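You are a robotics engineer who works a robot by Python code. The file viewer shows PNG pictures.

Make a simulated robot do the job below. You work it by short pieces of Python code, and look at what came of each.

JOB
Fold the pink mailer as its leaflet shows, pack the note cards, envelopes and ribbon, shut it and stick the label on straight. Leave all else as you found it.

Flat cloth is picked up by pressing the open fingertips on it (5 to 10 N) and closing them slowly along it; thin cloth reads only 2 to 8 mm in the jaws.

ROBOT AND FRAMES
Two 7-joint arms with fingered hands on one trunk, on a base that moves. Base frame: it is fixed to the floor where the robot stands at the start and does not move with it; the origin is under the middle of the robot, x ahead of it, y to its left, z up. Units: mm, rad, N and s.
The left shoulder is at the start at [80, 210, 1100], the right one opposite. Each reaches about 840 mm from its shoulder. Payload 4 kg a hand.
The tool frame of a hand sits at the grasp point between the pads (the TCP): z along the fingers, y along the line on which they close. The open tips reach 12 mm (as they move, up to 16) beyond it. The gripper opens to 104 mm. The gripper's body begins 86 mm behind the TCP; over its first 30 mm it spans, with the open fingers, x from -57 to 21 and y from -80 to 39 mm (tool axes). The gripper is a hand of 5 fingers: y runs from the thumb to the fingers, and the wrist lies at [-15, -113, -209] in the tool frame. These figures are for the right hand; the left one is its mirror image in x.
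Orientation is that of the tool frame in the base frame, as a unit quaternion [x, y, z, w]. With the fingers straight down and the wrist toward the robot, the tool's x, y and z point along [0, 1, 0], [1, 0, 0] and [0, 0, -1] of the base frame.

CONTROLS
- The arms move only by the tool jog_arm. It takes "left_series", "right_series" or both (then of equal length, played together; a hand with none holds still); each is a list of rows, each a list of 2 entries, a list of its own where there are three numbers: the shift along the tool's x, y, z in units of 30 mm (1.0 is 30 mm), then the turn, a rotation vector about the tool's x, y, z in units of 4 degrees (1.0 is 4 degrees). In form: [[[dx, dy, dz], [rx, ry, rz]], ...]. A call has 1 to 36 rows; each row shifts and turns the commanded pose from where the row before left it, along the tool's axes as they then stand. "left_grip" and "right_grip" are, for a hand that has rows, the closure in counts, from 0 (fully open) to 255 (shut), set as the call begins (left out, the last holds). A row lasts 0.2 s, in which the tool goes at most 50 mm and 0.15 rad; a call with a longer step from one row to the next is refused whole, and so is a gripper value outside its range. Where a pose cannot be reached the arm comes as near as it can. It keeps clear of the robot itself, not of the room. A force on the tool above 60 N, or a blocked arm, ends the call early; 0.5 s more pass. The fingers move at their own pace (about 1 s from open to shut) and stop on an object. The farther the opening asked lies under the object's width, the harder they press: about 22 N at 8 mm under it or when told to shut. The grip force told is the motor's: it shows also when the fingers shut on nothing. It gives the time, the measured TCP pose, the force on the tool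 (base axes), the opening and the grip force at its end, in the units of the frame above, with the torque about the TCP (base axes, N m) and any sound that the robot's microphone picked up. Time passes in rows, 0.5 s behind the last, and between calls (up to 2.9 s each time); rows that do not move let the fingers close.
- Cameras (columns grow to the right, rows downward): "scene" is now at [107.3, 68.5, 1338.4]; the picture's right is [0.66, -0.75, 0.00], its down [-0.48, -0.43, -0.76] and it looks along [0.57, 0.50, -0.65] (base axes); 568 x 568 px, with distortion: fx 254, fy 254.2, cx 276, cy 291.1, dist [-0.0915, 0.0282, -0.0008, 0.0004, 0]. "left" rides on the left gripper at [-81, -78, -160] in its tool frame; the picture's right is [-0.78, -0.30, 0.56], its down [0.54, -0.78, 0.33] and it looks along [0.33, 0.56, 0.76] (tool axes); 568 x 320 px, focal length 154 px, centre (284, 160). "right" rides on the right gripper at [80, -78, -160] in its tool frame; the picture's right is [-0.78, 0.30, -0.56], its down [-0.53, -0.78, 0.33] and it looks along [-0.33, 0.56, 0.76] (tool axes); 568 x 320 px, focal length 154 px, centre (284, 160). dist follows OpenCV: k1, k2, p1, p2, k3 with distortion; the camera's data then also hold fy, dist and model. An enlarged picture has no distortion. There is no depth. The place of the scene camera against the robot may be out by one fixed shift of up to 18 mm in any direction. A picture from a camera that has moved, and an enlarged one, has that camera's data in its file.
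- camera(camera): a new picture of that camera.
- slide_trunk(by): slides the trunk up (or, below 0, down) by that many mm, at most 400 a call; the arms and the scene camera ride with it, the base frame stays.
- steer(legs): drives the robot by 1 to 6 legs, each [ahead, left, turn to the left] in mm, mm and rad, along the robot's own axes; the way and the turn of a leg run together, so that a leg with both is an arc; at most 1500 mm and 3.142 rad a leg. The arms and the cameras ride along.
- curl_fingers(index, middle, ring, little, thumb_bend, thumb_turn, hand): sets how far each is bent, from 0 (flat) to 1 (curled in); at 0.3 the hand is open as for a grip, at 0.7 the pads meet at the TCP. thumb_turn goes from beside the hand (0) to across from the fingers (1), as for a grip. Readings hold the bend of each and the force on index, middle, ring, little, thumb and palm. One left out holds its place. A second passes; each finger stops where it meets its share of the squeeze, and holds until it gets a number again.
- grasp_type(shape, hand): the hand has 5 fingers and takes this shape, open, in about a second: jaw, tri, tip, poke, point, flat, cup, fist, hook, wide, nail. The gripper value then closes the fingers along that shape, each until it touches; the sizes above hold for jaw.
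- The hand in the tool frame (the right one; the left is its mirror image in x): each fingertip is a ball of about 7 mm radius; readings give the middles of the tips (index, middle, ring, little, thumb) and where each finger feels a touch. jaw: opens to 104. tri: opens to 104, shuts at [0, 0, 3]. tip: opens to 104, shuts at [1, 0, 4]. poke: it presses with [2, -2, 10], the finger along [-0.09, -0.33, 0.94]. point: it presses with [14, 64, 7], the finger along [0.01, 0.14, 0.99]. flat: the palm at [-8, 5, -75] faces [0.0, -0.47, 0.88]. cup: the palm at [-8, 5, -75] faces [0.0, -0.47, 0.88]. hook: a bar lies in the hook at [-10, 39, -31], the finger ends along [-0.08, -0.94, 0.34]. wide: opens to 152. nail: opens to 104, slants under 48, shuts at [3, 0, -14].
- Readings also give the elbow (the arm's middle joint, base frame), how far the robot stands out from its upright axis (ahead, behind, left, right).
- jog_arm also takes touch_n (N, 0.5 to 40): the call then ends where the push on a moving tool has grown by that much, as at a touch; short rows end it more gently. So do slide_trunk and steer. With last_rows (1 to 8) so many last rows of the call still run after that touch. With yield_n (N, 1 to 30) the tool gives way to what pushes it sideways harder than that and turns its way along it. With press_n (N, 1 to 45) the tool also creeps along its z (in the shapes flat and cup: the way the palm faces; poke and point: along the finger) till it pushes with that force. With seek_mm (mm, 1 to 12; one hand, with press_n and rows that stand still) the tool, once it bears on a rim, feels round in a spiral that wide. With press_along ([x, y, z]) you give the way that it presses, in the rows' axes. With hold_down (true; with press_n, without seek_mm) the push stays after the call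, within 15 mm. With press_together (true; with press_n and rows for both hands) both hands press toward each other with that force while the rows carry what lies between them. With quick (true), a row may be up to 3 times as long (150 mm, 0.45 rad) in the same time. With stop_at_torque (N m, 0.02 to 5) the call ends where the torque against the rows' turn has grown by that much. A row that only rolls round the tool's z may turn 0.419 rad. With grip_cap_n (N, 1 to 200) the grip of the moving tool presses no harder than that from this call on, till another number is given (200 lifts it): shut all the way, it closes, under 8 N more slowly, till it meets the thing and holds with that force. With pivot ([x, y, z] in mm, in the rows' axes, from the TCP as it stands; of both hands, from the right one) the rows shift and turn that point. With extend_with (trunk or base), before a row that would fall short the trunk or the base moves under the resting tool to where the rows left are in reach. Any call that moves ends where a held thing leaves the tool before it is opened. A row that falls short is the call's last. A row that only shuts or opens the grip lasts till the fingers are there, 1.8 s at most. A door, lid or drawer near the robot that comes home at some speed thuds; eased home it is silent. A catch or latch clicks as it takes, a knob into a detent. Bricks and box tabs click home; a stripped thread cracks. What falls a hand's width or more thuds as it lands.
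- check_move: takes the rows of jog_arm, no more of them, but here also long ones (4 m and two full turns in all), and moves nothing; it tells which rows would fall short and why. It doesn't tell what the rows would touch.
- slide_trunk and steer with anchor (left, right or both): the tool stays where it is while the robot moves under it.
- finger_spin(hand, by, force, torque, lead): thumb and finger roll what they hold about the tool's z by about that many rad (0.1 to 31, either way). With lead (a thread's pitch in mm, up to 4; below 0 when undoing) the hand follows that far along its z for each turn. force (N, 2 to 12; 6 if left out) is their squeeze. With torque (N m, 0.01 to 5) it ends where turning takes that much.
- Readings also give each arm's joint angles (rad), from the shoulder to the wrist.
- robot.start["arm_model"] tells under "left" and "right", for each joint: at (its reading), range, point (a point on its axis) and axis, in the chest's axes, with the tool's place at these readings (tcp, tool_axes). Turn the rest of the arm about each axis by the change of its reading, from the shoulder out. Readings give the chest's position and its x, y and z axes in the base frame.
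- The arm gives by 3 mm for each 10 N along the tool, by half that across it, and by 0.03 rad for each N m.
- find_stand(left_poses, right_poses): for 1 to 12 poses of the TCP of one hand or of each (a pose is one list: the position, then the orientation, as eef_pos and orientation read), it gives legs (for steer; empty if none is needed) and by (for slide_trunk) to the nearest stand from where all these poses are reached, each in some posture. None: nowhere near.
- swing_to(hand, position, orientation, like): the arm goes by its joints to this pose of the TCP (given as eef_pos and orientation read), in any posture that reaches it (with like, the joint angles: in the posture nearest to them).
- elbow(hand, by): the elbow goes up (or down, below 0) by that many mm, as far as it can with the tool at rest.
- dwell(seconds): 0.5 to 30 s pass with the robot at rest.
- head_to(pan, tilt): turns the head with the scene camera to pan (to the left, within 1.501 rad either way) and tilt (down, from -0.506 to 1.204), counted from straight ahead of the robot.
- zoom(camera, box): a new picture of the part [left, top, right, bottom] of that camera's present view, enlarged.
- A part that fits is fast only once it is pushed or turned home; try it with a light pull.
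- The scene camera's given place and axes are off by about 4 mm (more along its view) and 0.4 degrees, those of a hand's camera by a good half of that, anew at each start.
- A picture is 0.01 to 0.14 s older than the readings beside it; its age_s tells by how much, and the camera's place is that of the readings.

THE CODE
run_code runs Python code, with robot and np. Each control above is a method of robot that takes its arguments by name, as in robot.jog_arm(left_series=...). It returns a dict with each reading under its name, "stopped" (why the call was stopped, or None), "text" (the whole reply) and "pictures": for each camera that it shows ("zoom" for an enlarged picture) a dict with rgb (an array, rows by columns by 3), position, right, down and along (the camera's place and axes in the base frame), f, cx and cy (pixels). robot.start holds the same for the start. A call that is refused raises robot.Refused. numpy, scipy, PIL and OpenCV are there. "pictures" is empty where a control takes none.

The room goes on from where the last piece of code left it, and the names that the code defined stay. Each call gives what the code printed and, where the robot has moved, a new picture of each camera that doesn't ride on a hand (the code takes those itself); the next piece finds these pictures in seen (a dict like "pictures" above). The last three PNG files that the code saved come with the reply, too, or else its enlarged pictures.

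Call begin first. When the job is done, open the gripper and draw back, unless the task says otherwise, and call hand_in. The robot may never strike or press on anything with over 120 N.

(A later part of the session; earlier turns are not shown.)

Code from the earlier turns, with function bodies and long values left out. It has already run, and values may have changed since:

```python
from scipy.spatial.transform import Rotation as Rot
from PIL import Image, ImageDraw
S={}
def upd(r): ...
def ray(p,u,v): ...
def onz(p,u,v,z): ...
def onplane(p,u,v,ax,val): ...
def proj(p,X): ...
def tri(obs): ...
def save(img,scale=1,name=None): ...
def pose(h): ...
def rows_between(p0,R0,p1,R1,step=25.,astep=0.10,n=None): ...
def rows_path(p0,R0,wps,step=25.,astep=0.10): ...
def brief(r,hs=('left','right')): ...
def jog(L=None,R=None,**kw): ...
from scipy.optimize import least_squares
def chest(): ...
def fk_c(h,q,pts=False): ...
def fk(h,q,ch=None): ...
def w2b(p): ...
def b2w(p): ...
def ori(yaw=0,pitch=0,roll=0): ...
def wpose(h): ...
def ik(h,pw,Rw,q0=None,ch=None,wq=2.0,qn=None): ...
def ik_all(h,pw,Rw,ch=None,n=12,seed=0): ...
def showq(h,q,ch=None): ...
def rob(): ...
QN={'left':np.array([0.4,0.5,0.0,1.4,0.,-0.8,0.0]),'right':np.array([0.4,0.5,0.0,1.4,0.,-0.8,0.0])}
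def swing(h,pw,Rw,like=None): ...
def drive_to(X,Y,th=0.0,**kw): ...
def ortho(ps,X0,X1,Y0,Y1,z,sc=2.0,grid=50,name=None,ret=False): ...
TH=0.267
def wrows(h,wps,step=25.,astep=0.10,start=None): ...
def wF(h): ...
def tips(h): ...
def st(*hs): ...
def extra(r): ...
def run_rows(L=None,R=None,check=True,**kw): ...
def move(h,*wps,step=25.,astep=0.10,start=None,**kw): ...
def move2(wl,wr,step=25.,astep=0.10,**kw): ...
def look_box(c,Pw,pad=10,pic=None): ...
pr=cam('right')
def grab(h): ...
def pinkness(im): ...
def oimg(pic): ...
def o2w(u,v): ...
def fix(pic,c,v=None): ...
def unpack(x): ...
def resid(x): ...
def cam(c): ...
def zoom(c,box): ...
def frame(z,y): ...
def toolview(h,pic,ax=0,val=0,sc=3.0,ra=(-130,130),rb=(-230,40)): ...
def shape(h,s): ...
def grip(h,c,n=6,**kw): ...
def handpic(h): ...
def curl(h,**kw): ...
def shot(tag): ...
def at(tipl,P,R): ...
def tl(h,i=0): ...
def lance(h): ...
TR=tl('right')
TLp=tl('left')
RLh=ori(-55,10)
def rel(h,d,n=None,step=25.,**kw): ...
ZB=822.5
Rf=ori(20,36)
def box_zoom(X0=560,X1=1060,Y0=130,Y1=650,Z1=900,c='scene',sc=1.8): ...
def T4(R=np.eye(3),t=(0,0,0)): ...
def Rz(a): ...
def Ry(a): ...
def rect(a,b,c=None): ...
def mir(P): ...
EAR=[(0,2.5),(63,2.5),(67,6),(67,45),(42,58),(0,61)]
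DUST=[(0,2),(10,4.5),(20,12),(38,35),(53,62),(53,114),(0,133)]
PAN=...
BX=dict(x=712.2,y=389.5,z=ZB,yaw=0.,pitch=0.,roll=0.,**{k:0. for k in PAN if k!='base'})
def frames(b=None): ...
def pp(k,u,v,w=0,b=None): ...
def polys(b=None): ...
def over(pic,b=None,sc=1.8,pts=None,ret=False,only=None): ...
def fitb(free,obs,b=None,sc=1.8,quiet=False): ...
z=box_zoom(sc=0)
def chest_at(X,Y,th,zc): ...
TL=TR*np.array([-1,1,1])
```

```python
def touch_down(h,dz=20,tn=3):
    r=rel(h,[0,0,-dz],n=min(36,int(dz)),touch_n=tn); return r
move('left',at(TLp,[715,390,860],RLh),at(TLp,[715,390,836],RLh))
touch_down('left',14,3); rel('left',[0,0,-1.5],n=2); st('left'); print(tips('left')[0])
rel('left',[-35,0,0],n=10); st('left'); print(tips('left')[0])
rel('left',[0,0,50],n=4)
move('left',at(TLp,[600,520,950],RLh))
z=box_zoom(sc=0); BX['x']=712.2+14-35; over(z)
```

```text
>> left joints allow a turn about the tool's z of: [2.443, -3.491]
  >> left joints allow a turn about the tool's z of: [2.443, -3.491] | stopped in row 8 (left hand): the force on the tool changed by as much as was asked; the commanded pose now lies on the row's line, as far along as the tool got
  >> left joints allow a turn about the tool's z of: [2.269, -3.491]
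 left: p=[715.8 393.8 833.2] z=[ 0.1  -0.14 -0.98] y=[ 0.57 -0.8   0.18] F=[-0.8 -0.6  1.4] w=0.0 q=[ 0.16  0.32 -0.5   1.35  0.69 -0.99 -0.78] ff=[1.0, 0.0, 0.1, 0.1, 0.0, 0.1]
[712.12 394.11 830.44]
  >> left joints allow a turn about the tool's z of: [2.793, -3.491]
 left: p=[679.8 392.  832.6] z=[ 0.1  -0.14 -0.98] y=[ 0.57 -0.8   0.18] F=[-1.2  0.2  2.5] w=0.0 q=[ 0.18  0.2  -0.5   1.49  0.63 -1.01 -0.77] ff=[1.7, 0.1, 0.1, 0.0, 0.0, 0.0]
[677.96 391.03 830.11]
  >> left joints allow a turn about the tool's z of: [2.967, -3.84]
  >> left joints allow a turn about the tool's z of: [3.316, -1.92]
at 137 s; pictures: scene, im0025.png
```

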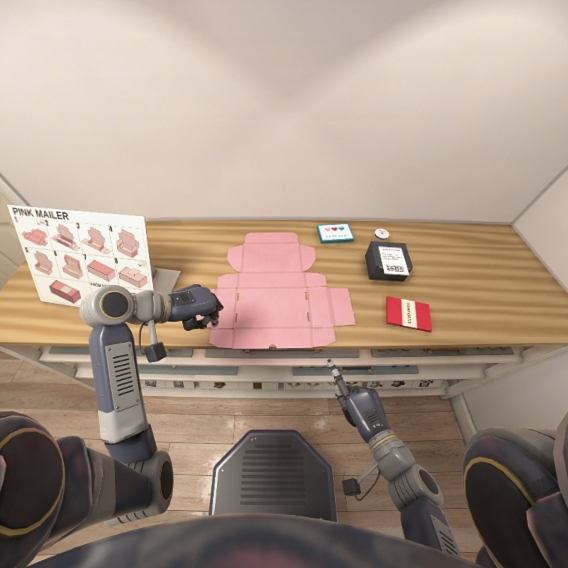

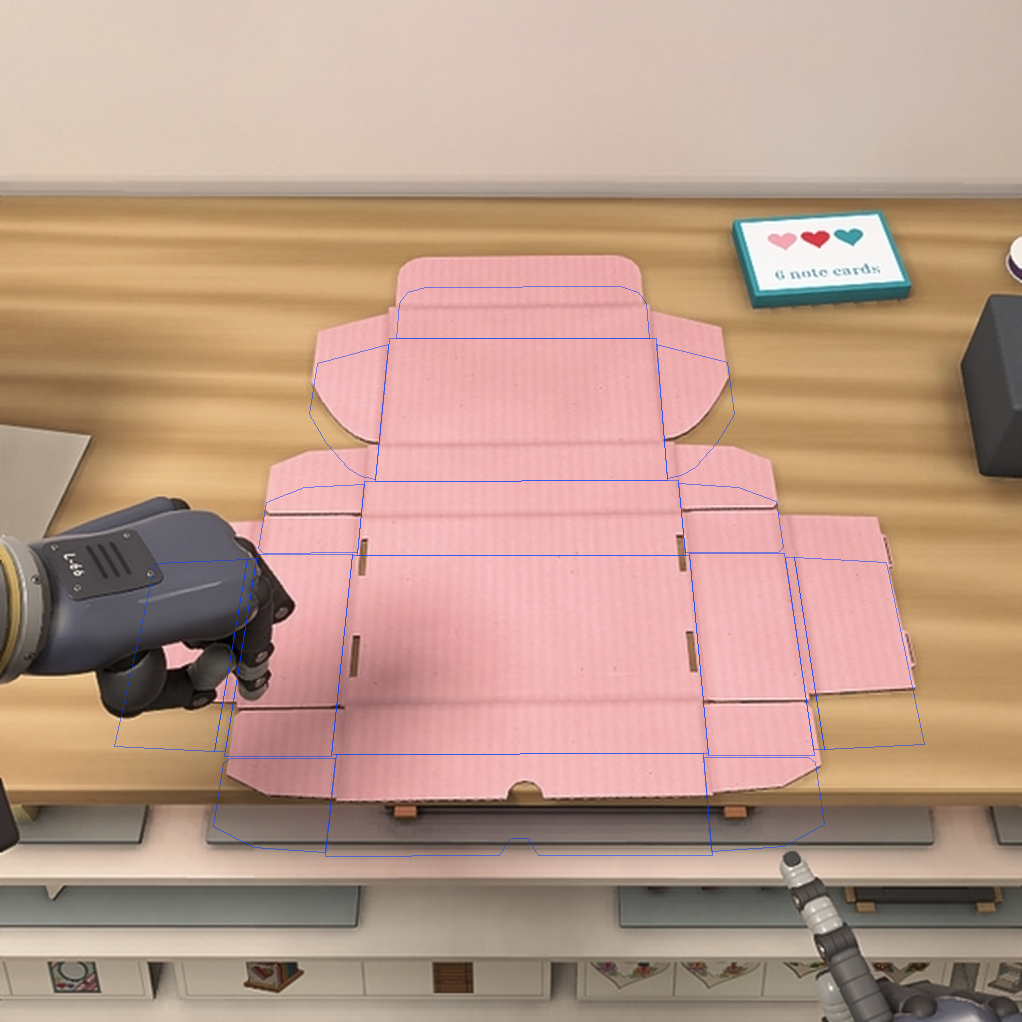

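```python
_extra=extra
def extra(r):
    t=r['text']; keep=[l for l in t.split('\n') if not any(l.startswith(k) for k in('left_','right_','t:','trunk travel','robot x','stands out','chest ','head pan','left joints allow','right joints allow'))]
    if keep: print('  >>',' | '.join(keep)[:400])
RLh=ori(-20,32)
move('left',at(TLp,[720,390,870],RLh),at(TLp,[720,390,836],RLh))
touch_down('left',14,3); st('left'); print(tips('left')[0],tl('left'))
for i in range(3):
    rel('left',[0,0,-1.5],n=2); print(wF('left'),S['left_finger forces'][0],tips('left')[0],tl('left'))
rel('left',[-15,0,0],n=6); print(wF('left'),S['left_finger forces'][0],tips('left')[0],tl('left'))
z=box_zoom(sc=0); BX['x']=712.2+14; over(z)
```

```text
>> stopped in row 9 (left hand): the force on the tool changed by as much as was asked; the commanded pose now lies on the row's line, as far along as the tool got
 left: p=[719.2 393.3 831.8] z=[ 0.49 -0.18 -0.85] y=[ 0.8  -0.29  0.53] F=[-1.2  1.2  1.1] w=0.0 q=[ 0.3  -0.03 -0.73  1.45 -0.35 -0.25  0.36] ff=[1.6, 0.0, 0.0, 0.0, 0.0, 0.0]
[721.03 390.06 829.41] [-2.4  1.1  3.5]
[0.74 0.42 3.  ] 2.9 [723.84 390.68 828.82] [-1.3  4.4  4. ]
[ 2.03 -0.55  5.5 ] 5.1 [720.   390.95 826.76] [-3.1  0.2  2.9]
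[ 1.37 -0.69  6.7 ] 6.7 [719.76 391.48 825.61] [-2.5 -0.8  3.5]
[2.33 0.19 5.  ] 6.1 [707.94 390.   826.88] [-2.2  2.1  4.3]
at 146 s; pictures: scene, im0026.png
```

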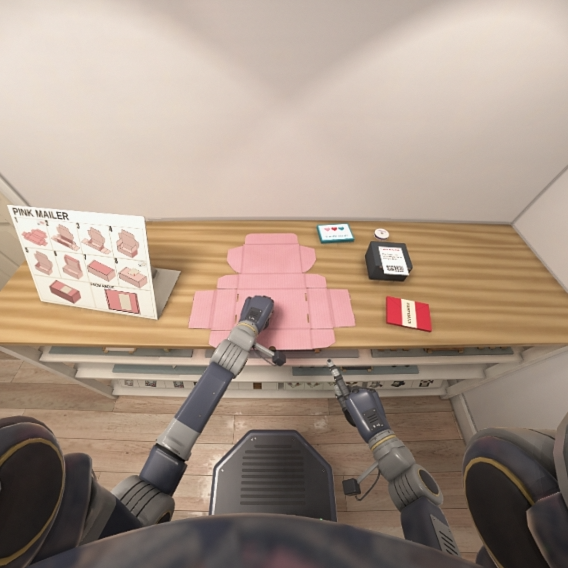

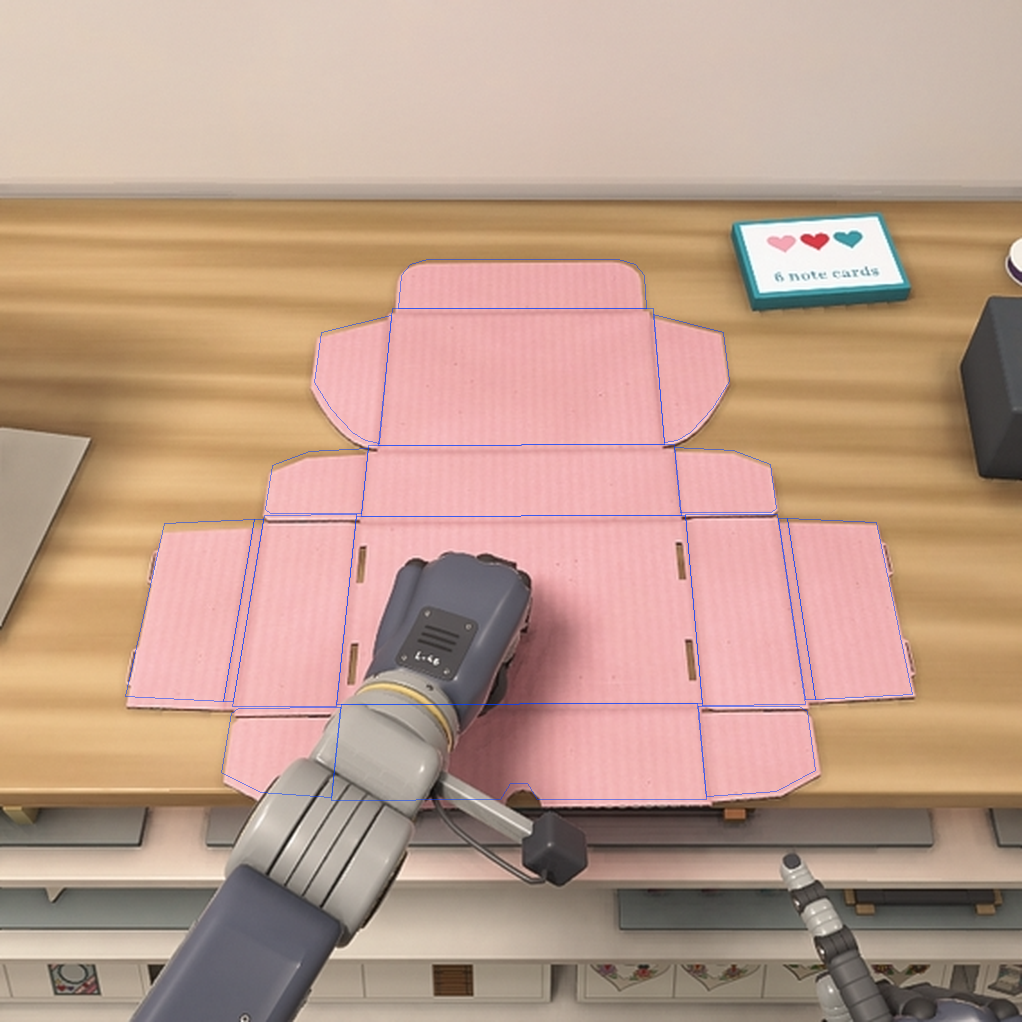

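```python
rel('left',[-25,0,0],n=12); print(wF('left'),S['left_finger forces'][0],tips('left')[0],tl('left'))
r=upd(robot.dwell(seconds=1)); print(wF('left'))
z=box_zoom(sc=0); over(z)
```

```text
[ 2.76 -0.13  7.4 ] 6.8 [681.82 392.68 827.37] [-1.2  1.5  3. ]
[ 1.2  -0.54  7.3 ]
at 150 s; pictures: scene, im0027.png
```

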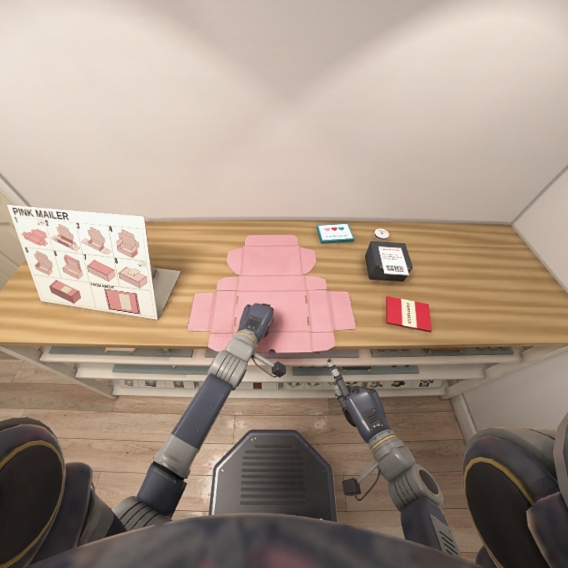

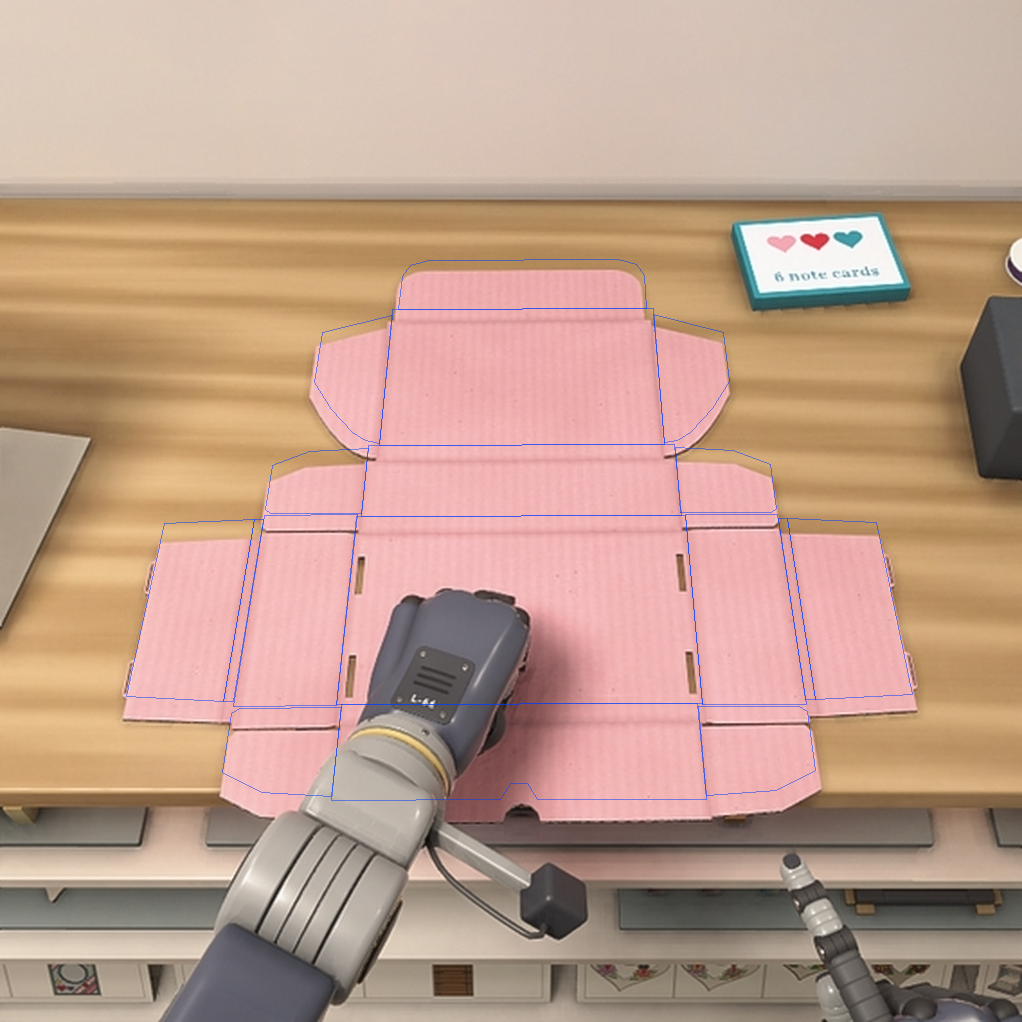

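```python
rel('left',[0,0,2],n=2); print(wF('left'),S['left_finger forces'][0],tips('left')[0])
rel('left',[-20,0,0],n=10); print(wF('left'),S['left_finger forces'][0],tips('left')[0],tl('left'))
rel('left',[0,0,60],n=4)
move('left',at(TLp,[540,520,930],ori(-35,36)))
z=box_zoom(sc=0); BX['x']=700; over(z)
```

```text
[1.13 0.73 5.3 ] 5.3 [678.58 393.07 827.41]
[1.83 0.64 4.2 ] 3.8 [658.38 391.39 827.61] [-1.6 -0.9  3.2]
at 156 s; pictures: scene, im0028.png
```

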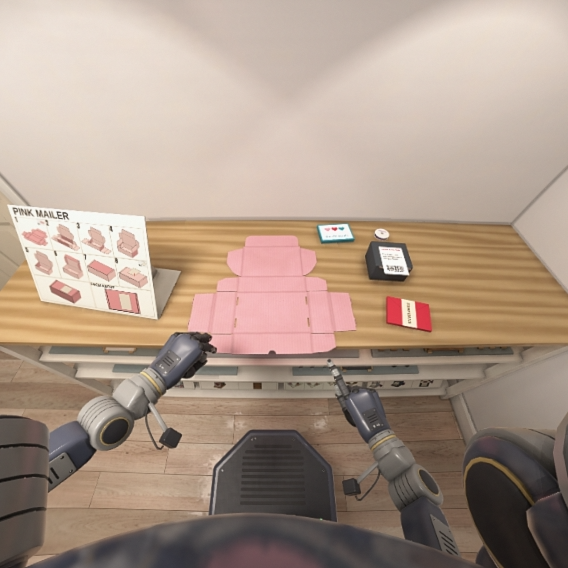

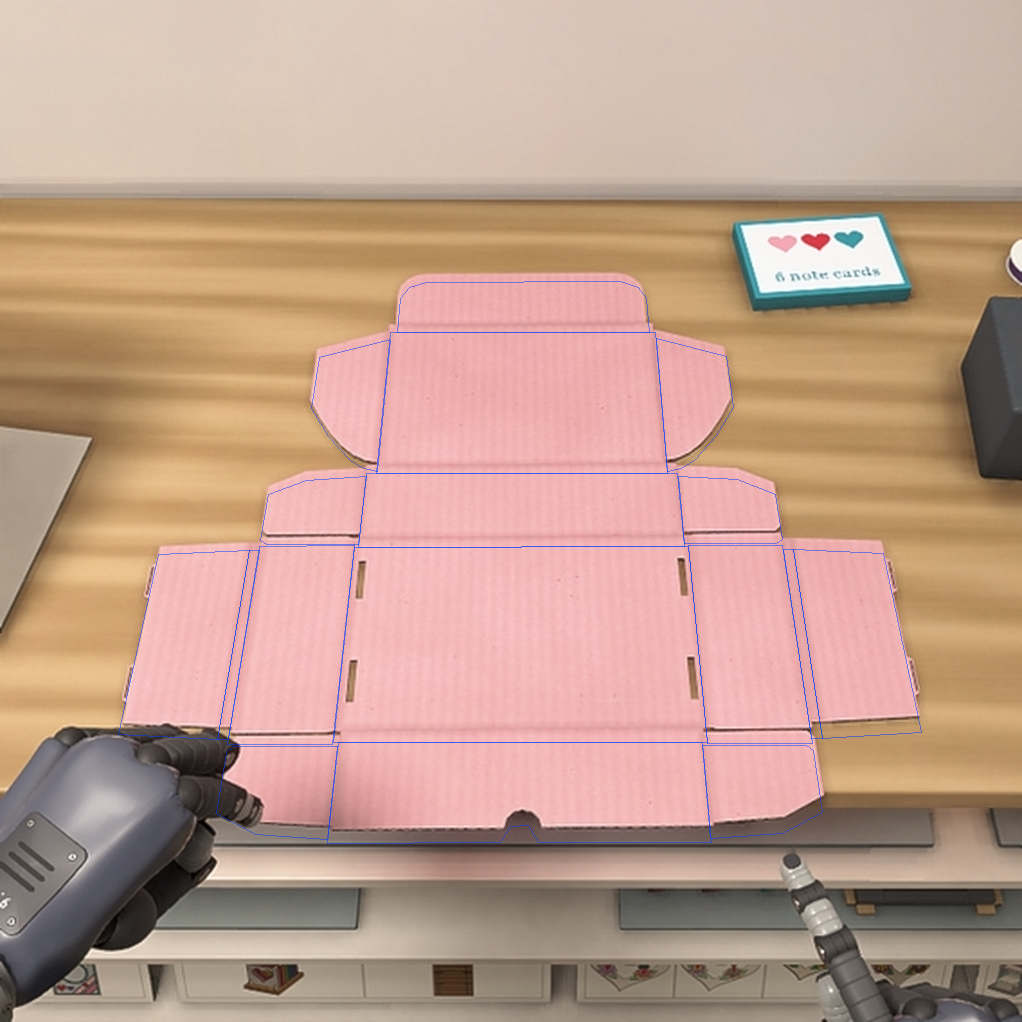

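```python
BX=fitb(['x','y','yaw'],[(z,'front',63,110.5,711,823),(z,'front',63,-110.5,329,828),(z,'iR',61,66.5,882,541),(z,'iR',61,-66.5,916,716),(z,'iL',61,-66.5,160,547),(z,'iL',61,66.5,120,722)])
lance('left'); print(S['left_fingertips'],S['left_bend'])
move('right',at(TR,[560,150,1000],ori(30,10)))
move('left',at(TL,[480,520,950],ori(-35,36)))
drive_to(255,365,0.25)
upd(robot.head_to(pan=-0.25,tilt=1.05))
st(); print(S['stands out'])
zz=zoom('scene',[280,190,440,350]); ortho([cam('scene'),zz],600,1150,-150,300,821,1.8)
```

```text
{'x': 709.7, 'y': 390.0, 'yaw': 0.4} res [1.8 0.8 2.1 1.8 2.2 0.8]
[[-12.3, 94.0, -23.2], [9.8, -6.4, -58.0], [25.3, -10.0, -63.6], [37.1, -10.6, -67.5], [-12.1, 36.0, -34.1]] [0.0, 1.0, 1.0, 1.0, 1.0, 0.92]
robot (array([259.41, 370.38]), 0.24) None
 left: p=[441.6 594.6 869.1] z=[ 0.55 -0.21 -0.81] y=[ 0.75 -0.29  0.59] F=[-0.9  0.6 -0.1] w=45.3 q=[-0.61 -1.16  0.28  1.9  -0.33  0.59  0.5 ] ff=[0.0, 0.0, 0.0, 0.0, 0.2, 0.1]
 right: p=[604.4 153.9 958.4] z=[ 0.13  0.12 -0.98] y=[0.71 0.68 0.17] F=[-1.1  0.5 -0.1] w=46.2 q=[-0.75 -1.16  1.1   2.23  1.51 -0.83 -0.8 ] ff=[0.0, 0.0, 0.0, 0.0, 0.0, 0.1]
[369.0, 270.0, 434.0, 461.0]
at 167 s; pictures: scene, im0029.png
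```

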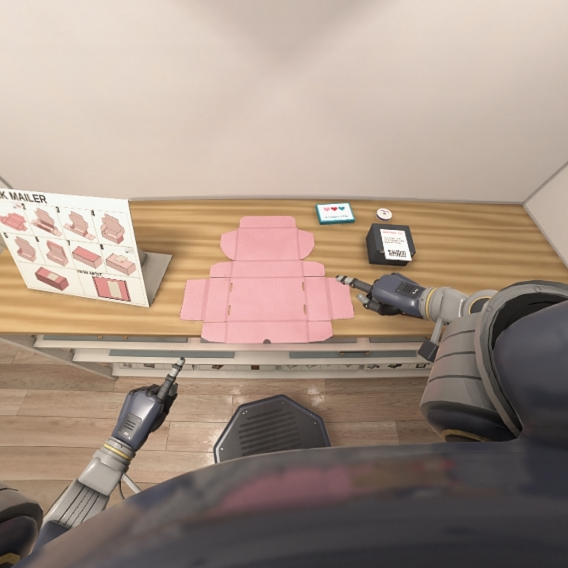

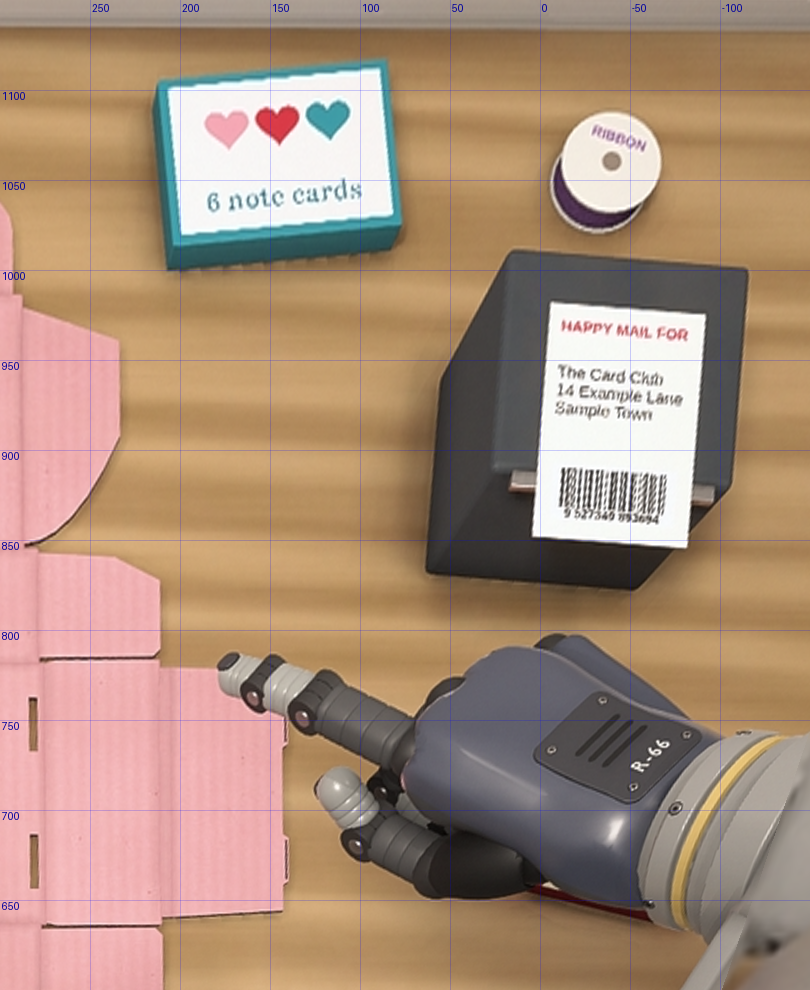

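```python
move('right',([720,150,980],ori(50,20)))
shape('right','nail'); grip('right',200); print(S['right_fingertips'],S['right_bend'])
curl('right',index=0,middle=0,ring=0,little=0); curl('right',index=0,middle=0,ring=0,little=0); print(S['right_fingertips'],S['right_bend']); st('right')
Rl=ori(-35,37)
move('left',at(TL,[535,440,860],Rl),at(TL,[540,440,807],Rl)); st('left'); print(tips('left')[0])
z=look_box('scene',[[x,y,z_] for x in(520,1000) for y in(50,600) for z_ in(ZB,1000)],2); over(z)
```

```text
[[3.3, 18.1, -14.7], [-9.0, -3.9, -47.3], [-24.9, -7.3, -56.5], [-36.8, -7.8, -61.4], [1.6, -19.4, -14.7]] [0.72, 0.93, 0.95, 0.96, 0.5, 1.0]
[[9.5, 79.9, -12.8], [-10.2, 38.7, -5.7], [-26.7, 28.2, -13.8], [-39.5, 21.3, -25.2], [1.9, -19.2, -15.0]] [0.17, 0.49, 0.6, 0.67, 0.5, 1.0]
 right: p=[721.6 150.2 980.5] z=[ 0.22  0.26 -0.94] y=[0.6  0.72 0.34] F=[-0.2 -0.   0.1] w=84.2 q=[-1.15 -0.87  1.52  1.87  1.64 -1.04 -0.94] ff=[0.0, 0.0, 0.1, 0.0, 0.0, 0.0]
 left: p=[494.9 485.9 727.5] z=[ 0.49 -0.34 -0.8 ] y=[ 0.65 -0.46  0.6 ] F=[ 0.7 -0.1 -0.1] w=45.3 q=[-0.77 -0.61  0.17  1.33 -0.43  0.62  0.39] ff=[0.1, 0.0, 0.1, 0.0, 0.1, 0.1]
[537.94 440.76 804.76]
at 178 s; pictures: scene, im0030.png
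```

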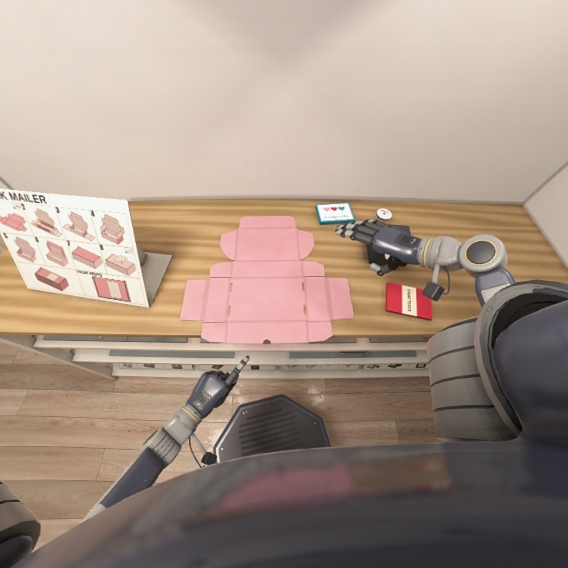

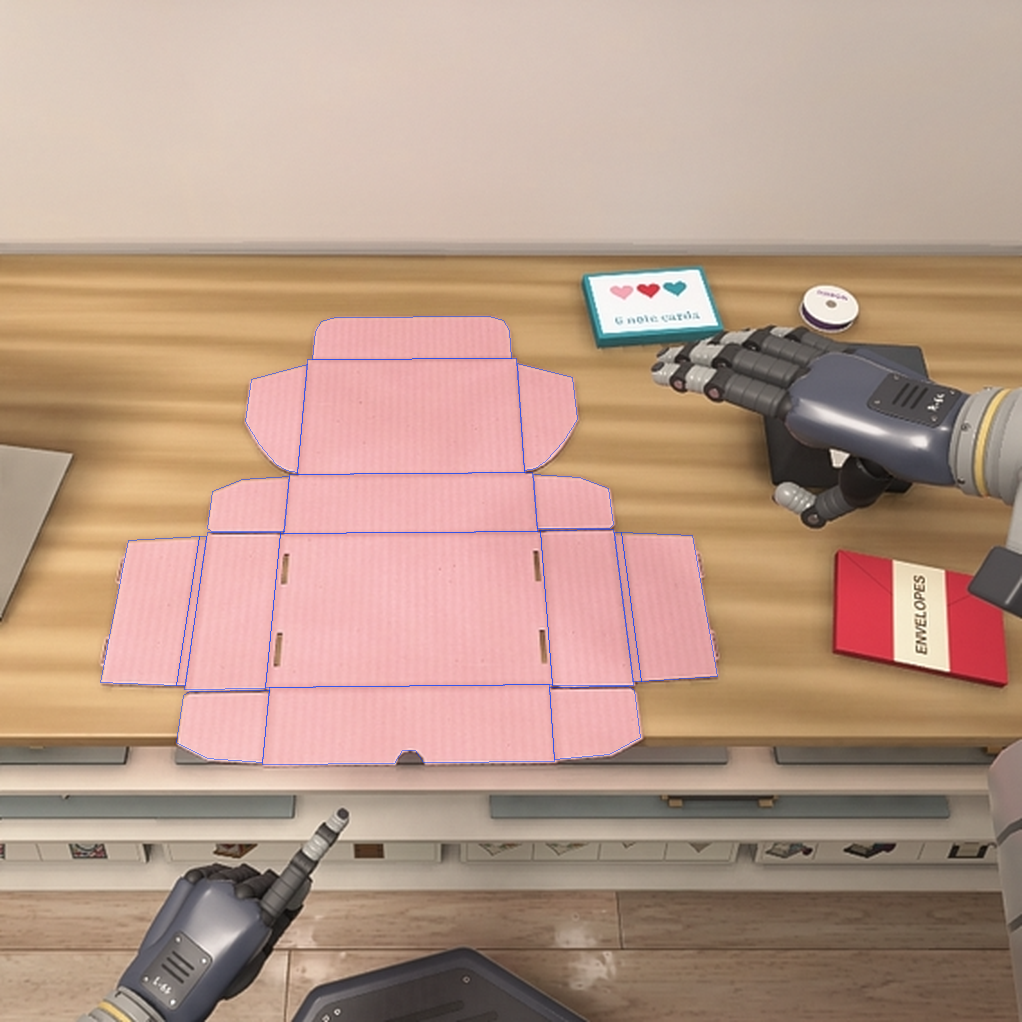

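```python
TL=np.array([-11.7,96,-24.5]); TR=np.array([11.7,96,-24.5])
def lift_path(h0,h1,n=8,Y=411):
    return [at(TL,[1042.5-np.sqrt(468**2-h*h)+11,Y,813+h],Rl) for h in np.linspace(h0,h1,n)]
move('left',at(TL,[584,411,807],Rl),step=8,touch_n=3); print(tips('left')[0])
move('left',*lift_path(0,100),step=5); st(); print(tips('left')[0],S['right_fingertips'])
z=look_box('scene',[[x,y,z_] for x in(520,1000) for y in(50,600) for z_ in(ZB,1000)],2)
b=dict(BX); a=np.arcsin(102/468); b.update(pitch=np.degrees(a),x=1042.5-332.8*np.cos(a),z=ZB+332.8*np.sin(a)); over(z,b)
```

```text
[583.83 412.24 808.68]
 left: p=[552.3 454.2 833.3] z=[ 0.5  -0.34 -0.8 ] y=[ 0.65 -0.46  0.6 ] F=[ 0.3  0.3 -0.8] w=43.0 q=[-0.98 -0.65  0.23  1.76 -0.46  0.21  0.56] ff=[0.4, 0.0, 0.0, 0.0, 0.1, 0.0]
 right: p=[723.  149.7 979.6] z=[ 0.22  0.26 -0.94] y=[0.6  0.72 0.34] F=[ 0.4  0.2 -0.2] w=101.5 q=[-1.15 -0.87  1.52  1.87  1.64 -1.04 -0.94] ff=[0.0, 0.1, 0.0, 0.0, 0.1, 0.0]
[592.25 404.28 904.68] [[11.3, 96.5, -24.9], [-11.0, 107.8, -21.4], [-32.0, 98.5, -23.4], [-52.3, 76.0, -36.8], [1.9, -19.2, -15.0]]
at 186 s; pictures: scene, im0031.png
```

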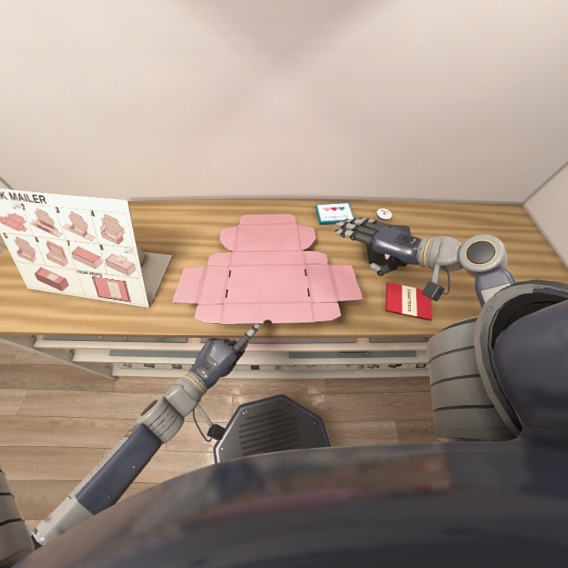

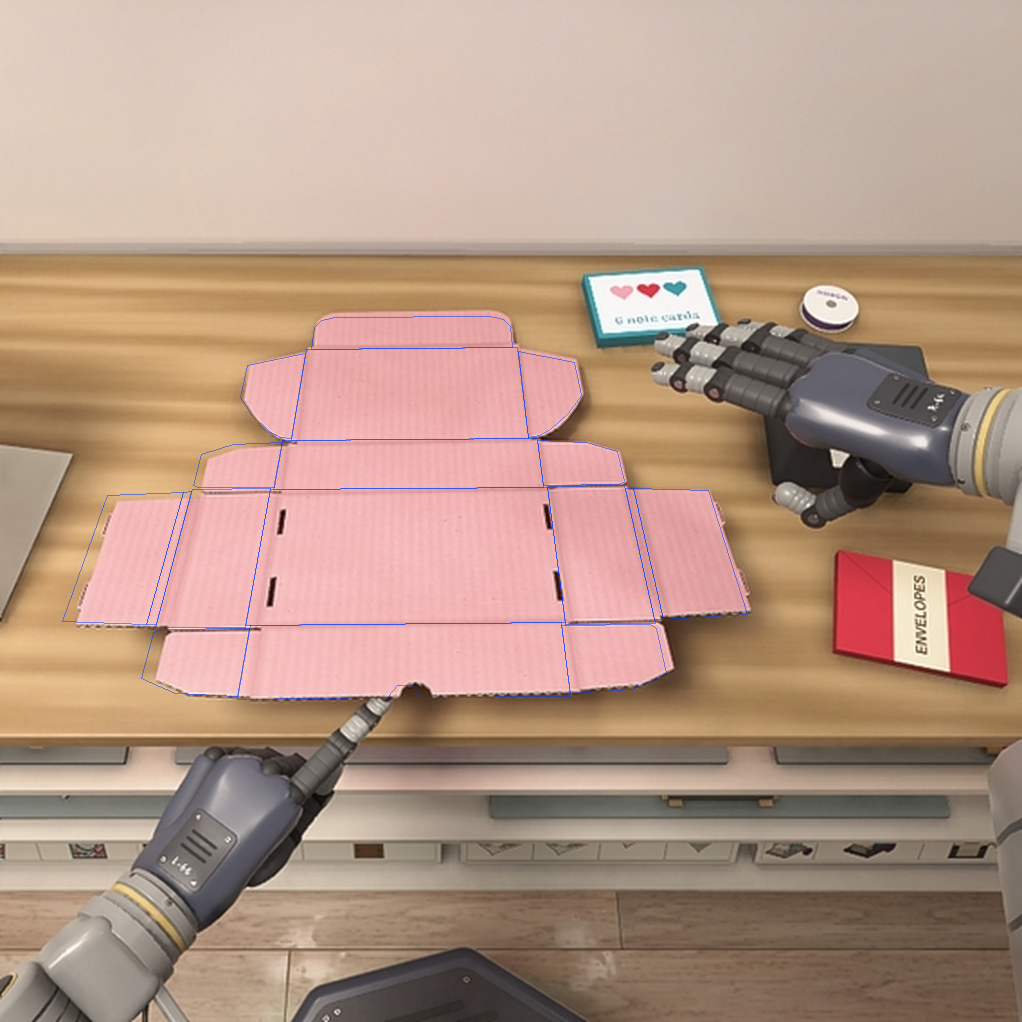

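```python
b=fitb(['x','y','z','yaw','pitch','back'],[(z,'front',63,110.5,577,692),(z,'front',63,-110.5,248,696),(z,'base',0,0,0,0)][:2]+[(z,'lid',140,-103,518,346),(z,'lid',140,103,306,346),(z,'tuck',57,0,413,311),(z,'dR',53,114,578,364),(z,'dR',53,62,583,399),(z,'base',-72.3,-113.5,571,622),(z,'base',-72.3,113.5,255,628),(z,'base',72.3,-113.5,550,488),(z,'base',72.3,113.5,278,491)],b)
print(pp('dR',53,62,b=b),pp('dR',53,114,b=b),pp('bR',67,45,b=b),pp('tuck',57,0,b=b))
TH_R=np.array([1.9,-19.2,-15.0])
Rh=ori(72,20)
move('right',at(TH_R,[905,200,900],Rh),at(TH_R,[913,212,845],Rh)); st('right'); print(tips('right'))
z=look_box('scene',[[x,y,z_] for x in(800,1000) for y in(100,320) for z_ in(ZB,900)],2); over(z,b)
pr=cam('right'); over(pr,b,2)
```

```text
{'x': 721.7, 'y': 385.8, 'z': 886.6, 'yaw': 0.8, 'pitch': 13.5, 'back': 2.9} res [0.3 1.8 1.4 3.  2.8 3.3 4.5 0.9 1.8 1.5 2.4]
[917.44 232.48 846.55] [968.54 233.19 836.97] [838.61 209.9  861.37] [1047.97  390.29  821.7 ]
Traceback (most recent call last):
  File "code36", line 6, in <module>
    move('right',at(TH_R,[905,200,900],Rh),at(TH_R,[913,212,845],Rh)); st('right'); print(tips('right'))
    ~~~~^^^^^^^^^^^^^^^^^^^^^^^^^^^^^^^^^^^^^^^^^^^^^^^^^^^^^^^^^^^^^
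  File "code17", line 32, in move
    return run_rows(**{('L' if h=='left' else 'R'):rows},**kw)
  File "code17", line 26, in run_rows
    if not c.startswith('every row is in reach'): raise RuntimeError(c)
                                                  ^^^^^^^^^^^^^^^^^^^^^
RuntimeError: right hand would fall short: row 7, 8, 9, 10, 11, 12 (row 7: joint 1 at its end (1 is at the shoulder); short by 23.0 mm and 0.035 rad; another posture of the arm reaches the last pose; with extend_with the robot looks for a place from which the rows are in reach)
right fingertips at the last pose, as now bent (base frame): [[818.0, 550.0, 893.0], [841.0, 562.0, 895.0], [861.0, 551.0, 893.0], [881.0, 525.0, 898.0], [822.0, 445.0, 845.0]]
at 188 s; pictures: scene
```

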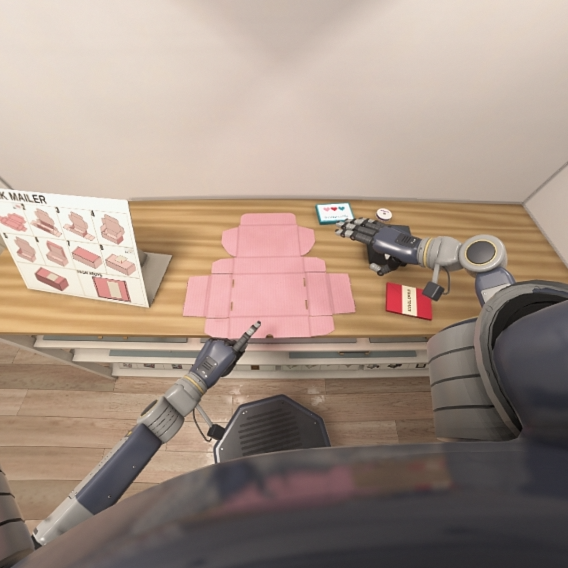

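```python
move('left',at(TL,[560,500,930],Rl))
z=box_zoom(sc=0); b=dict(BX); b.update(x=735,y=385); over(z,b)
```

```text
at 189 s; pictures: scene, im0032.png
```

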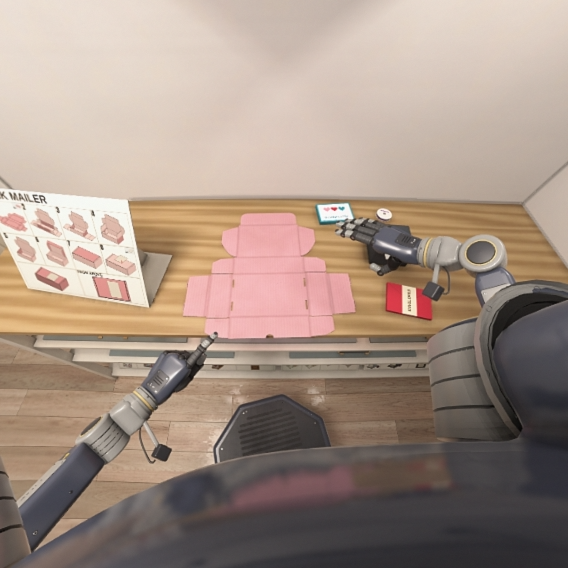

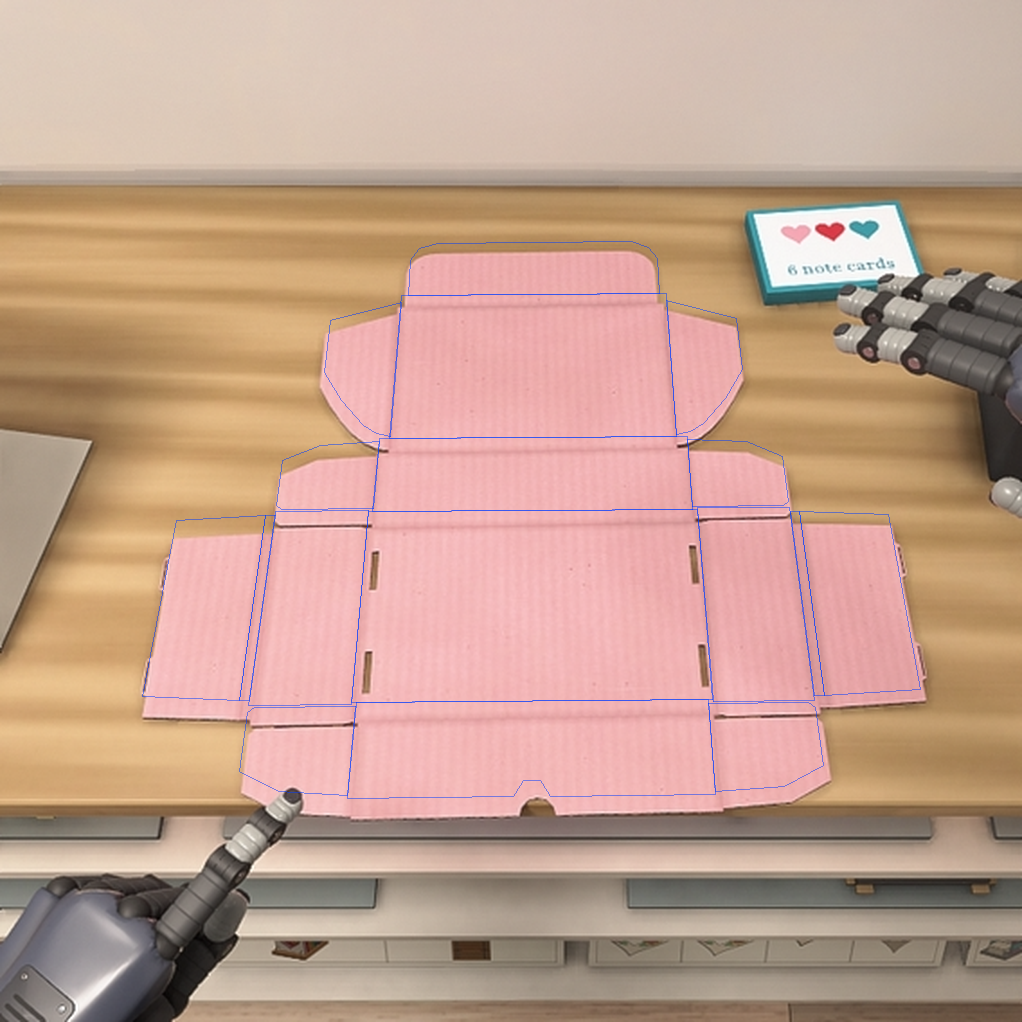

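```python
BX=fitb(['x','y','yaw'],[(z,'front',63,110.5,723,811),(z,'front',63,-110.5,351,819),(z,'iR',61,66.5,892,526),(z,'iR',61,-66.5,926,701),(z,'iL',61,-66.5,174,538),(z,'iL',61,66.5,143,716)],b)
move('left',([560,540,1000],ori(-15,25)))
move('right',([640,170,1020],ori(20,20)))
drive_to(215,385,0); upd(robot.head_to(pan=0,tilt=1.0))
shape('left','poke'); shape('right','poke')
TRp=np.array([2.4,2.,3.5]); TLp=TRp*[-1,1,1]
def go(h,pw,Rw,q0=None):
    q,e,er=ik(h,pw,Rw,QN[h] if q0 is None else q0); showq(h,q); assert e<2
    r=swing(h,pw,Rw,q); extra(r); return r
st()
go('left',[680,560,1000],ori(0,20)); go('right',[680,190,1000],ori(0,20)); st()
print(pp('iL',30,-68),pp('iR',30,68))
```

```text
{'x': 723.6, 'y': 383.2, 'yaw': 1.0} res [0.5 0.5 0.7 0.7 0.4 0.8]
robot (array([215.1 , 391.83]), 0.0030000000000000027) None
 left: p=[ 548.7  480.4 1001. ] z=[ 0.38 -0.2  -0.9 ] y=[ 0.79 -0.43  0.43] F=[ 0.4  0.1 -0.1] w=0.0 q=[-1.36 -0.9   0.62  2.48 -0.18 -0.74  0.75] ff=[0.0, 0.0, 0.1, 0.1, 0.0, 0.0]
 right: p=[ 536.6  104.9 1021.3] z=[ 0.34  0.03 -0.94] y=[0.94 0.1  0.34] F=[-0.  -0.1  0.8] w=0.0 q=[-0.45 -0.86  1.03  2.48  0.99 -0.89 -0.29] ff=[0.1, 0.0, 0.0, 0.0, 0.0, 0.0]
left [ 0.15 -0.02 -0.26  2.19 -0.1  -1.18  0.09] elbow [267. 599. 971.] wrist [ 502.  575. 1158.]
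right [ 0.21 -0.03 -0.19  2.2   0.01 -1.18 -0.01] elbow [267. 179. 970.] wrist [ 502.  175. 1158.]
 left: p=[679.8 559.7 999.6] z=[ 0.34  0.   -0.94] y=[0.94 0.   0.34] F=[-0.4  0.  -0.1] w=0.0 q=[-0.04 -0.02 -0.08  2.2  -0.11 -1.19  0.1 ] ff=[0.0, 0.0, 0.0, 0.1, 0.1, 0.1]
 right: p=[681.6 190.3 999.9] z=[ 0.34 -0.   -0.94] y=[0.94 0.   0.34] F=[-0.2 -0.3  0.3] w=0.0 q=[ 0.04 -0.04 -0.01  2.21  0.02 -1.18 -0.02] ff=[0.0, 0.0, 0.1, 0.0, 0.0, 0.0]
[787.9  598.29 822.5 ] [795.22 170.35 822.5 ]
at 204 s; pictures: scene
```

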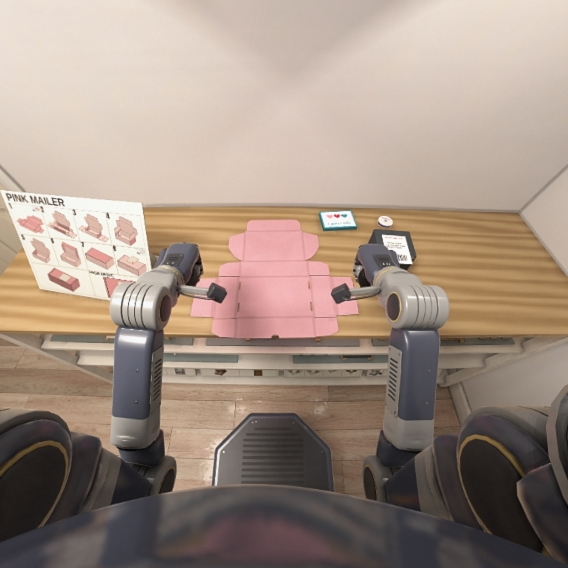

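```python
R0=ori(0,22)
move2([at(TLp,[805,590,900],R0),at(TLp,[805,590,836],R0)],[at(TRp,[812,178,900],R0),at(TRp,[812,178,836],R0)])
for h in('left','right'):
    touch_down(h,14,2); print(h,tips(h)[0],wpose(h)[0]+wpose(h)[1].apply(TRp if h=='right' else TLp),wF(h))
pL,_=wpose('left'); pR,_=wpose('right')
tl_=pL+R0.apply(TLp); tr_=pR+R0.apply(TRp)
r=move2([at(TLp,[768,590,tl_[2]-0.5],R0)],[at(TRp,[768,178,tr_[2]-0.5],R0)],step=3); st()
move2([at(TLp,[775,590,900],R0),at(TLp,[700,620,960],R0)],[at(TRp,[775,178,900],R0),at(TRp,[700,130,960],R0)])
z=box_zoom(sc=0); b=dict(BX); b.update(x=695,yaw=0); over(z,b)
```

```text
>> stopped in row 14 (left hand): the force on the tool changed by as much as was asked; the commanded pose now lies on the row's line, as far along as the tool got
left [802.45 590.49 825.81] [806.59 589.49 826.5 ] [ 0.61 -0.79  0.8 ]
  >> stopped in row 11 (right hand): the force on the tool changed by as much as was asked; the commanded pose now lies on the row's line, as far along as the tool got
right [807.39 178.16 827.35] [808.93 178.77 827.  ] [-0.22 -0.04  0.2 ]
 left: p=[765.1 590.7 828.7] z=[ 0.37 -0.   -0.93] y=[ 0.93 -0.    0.37] F=[1.2 0.3 3.2] w=0.0 q=[ 0.04  0.02 -0.02  1.52  0.05 -0.51 -0.06] ff=[3.2, 0.1, 0.0, 0.1, 0.0, 0.1]
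 right: p=[766.3 176.8 830.3] z=[ 0.37  0.   -0.93] y=[0.93 0.   0.37] F=[-0.3  0.5  0.7] w=0.0 q=[ 0.07  0.02  0.01  1.52  0.13 -0.52 -0.15] ff=[0.6, 0.0, 0.1, 0.0, 0.0, 0.0]
at 218 s; pictures: scene, im0033.png
```

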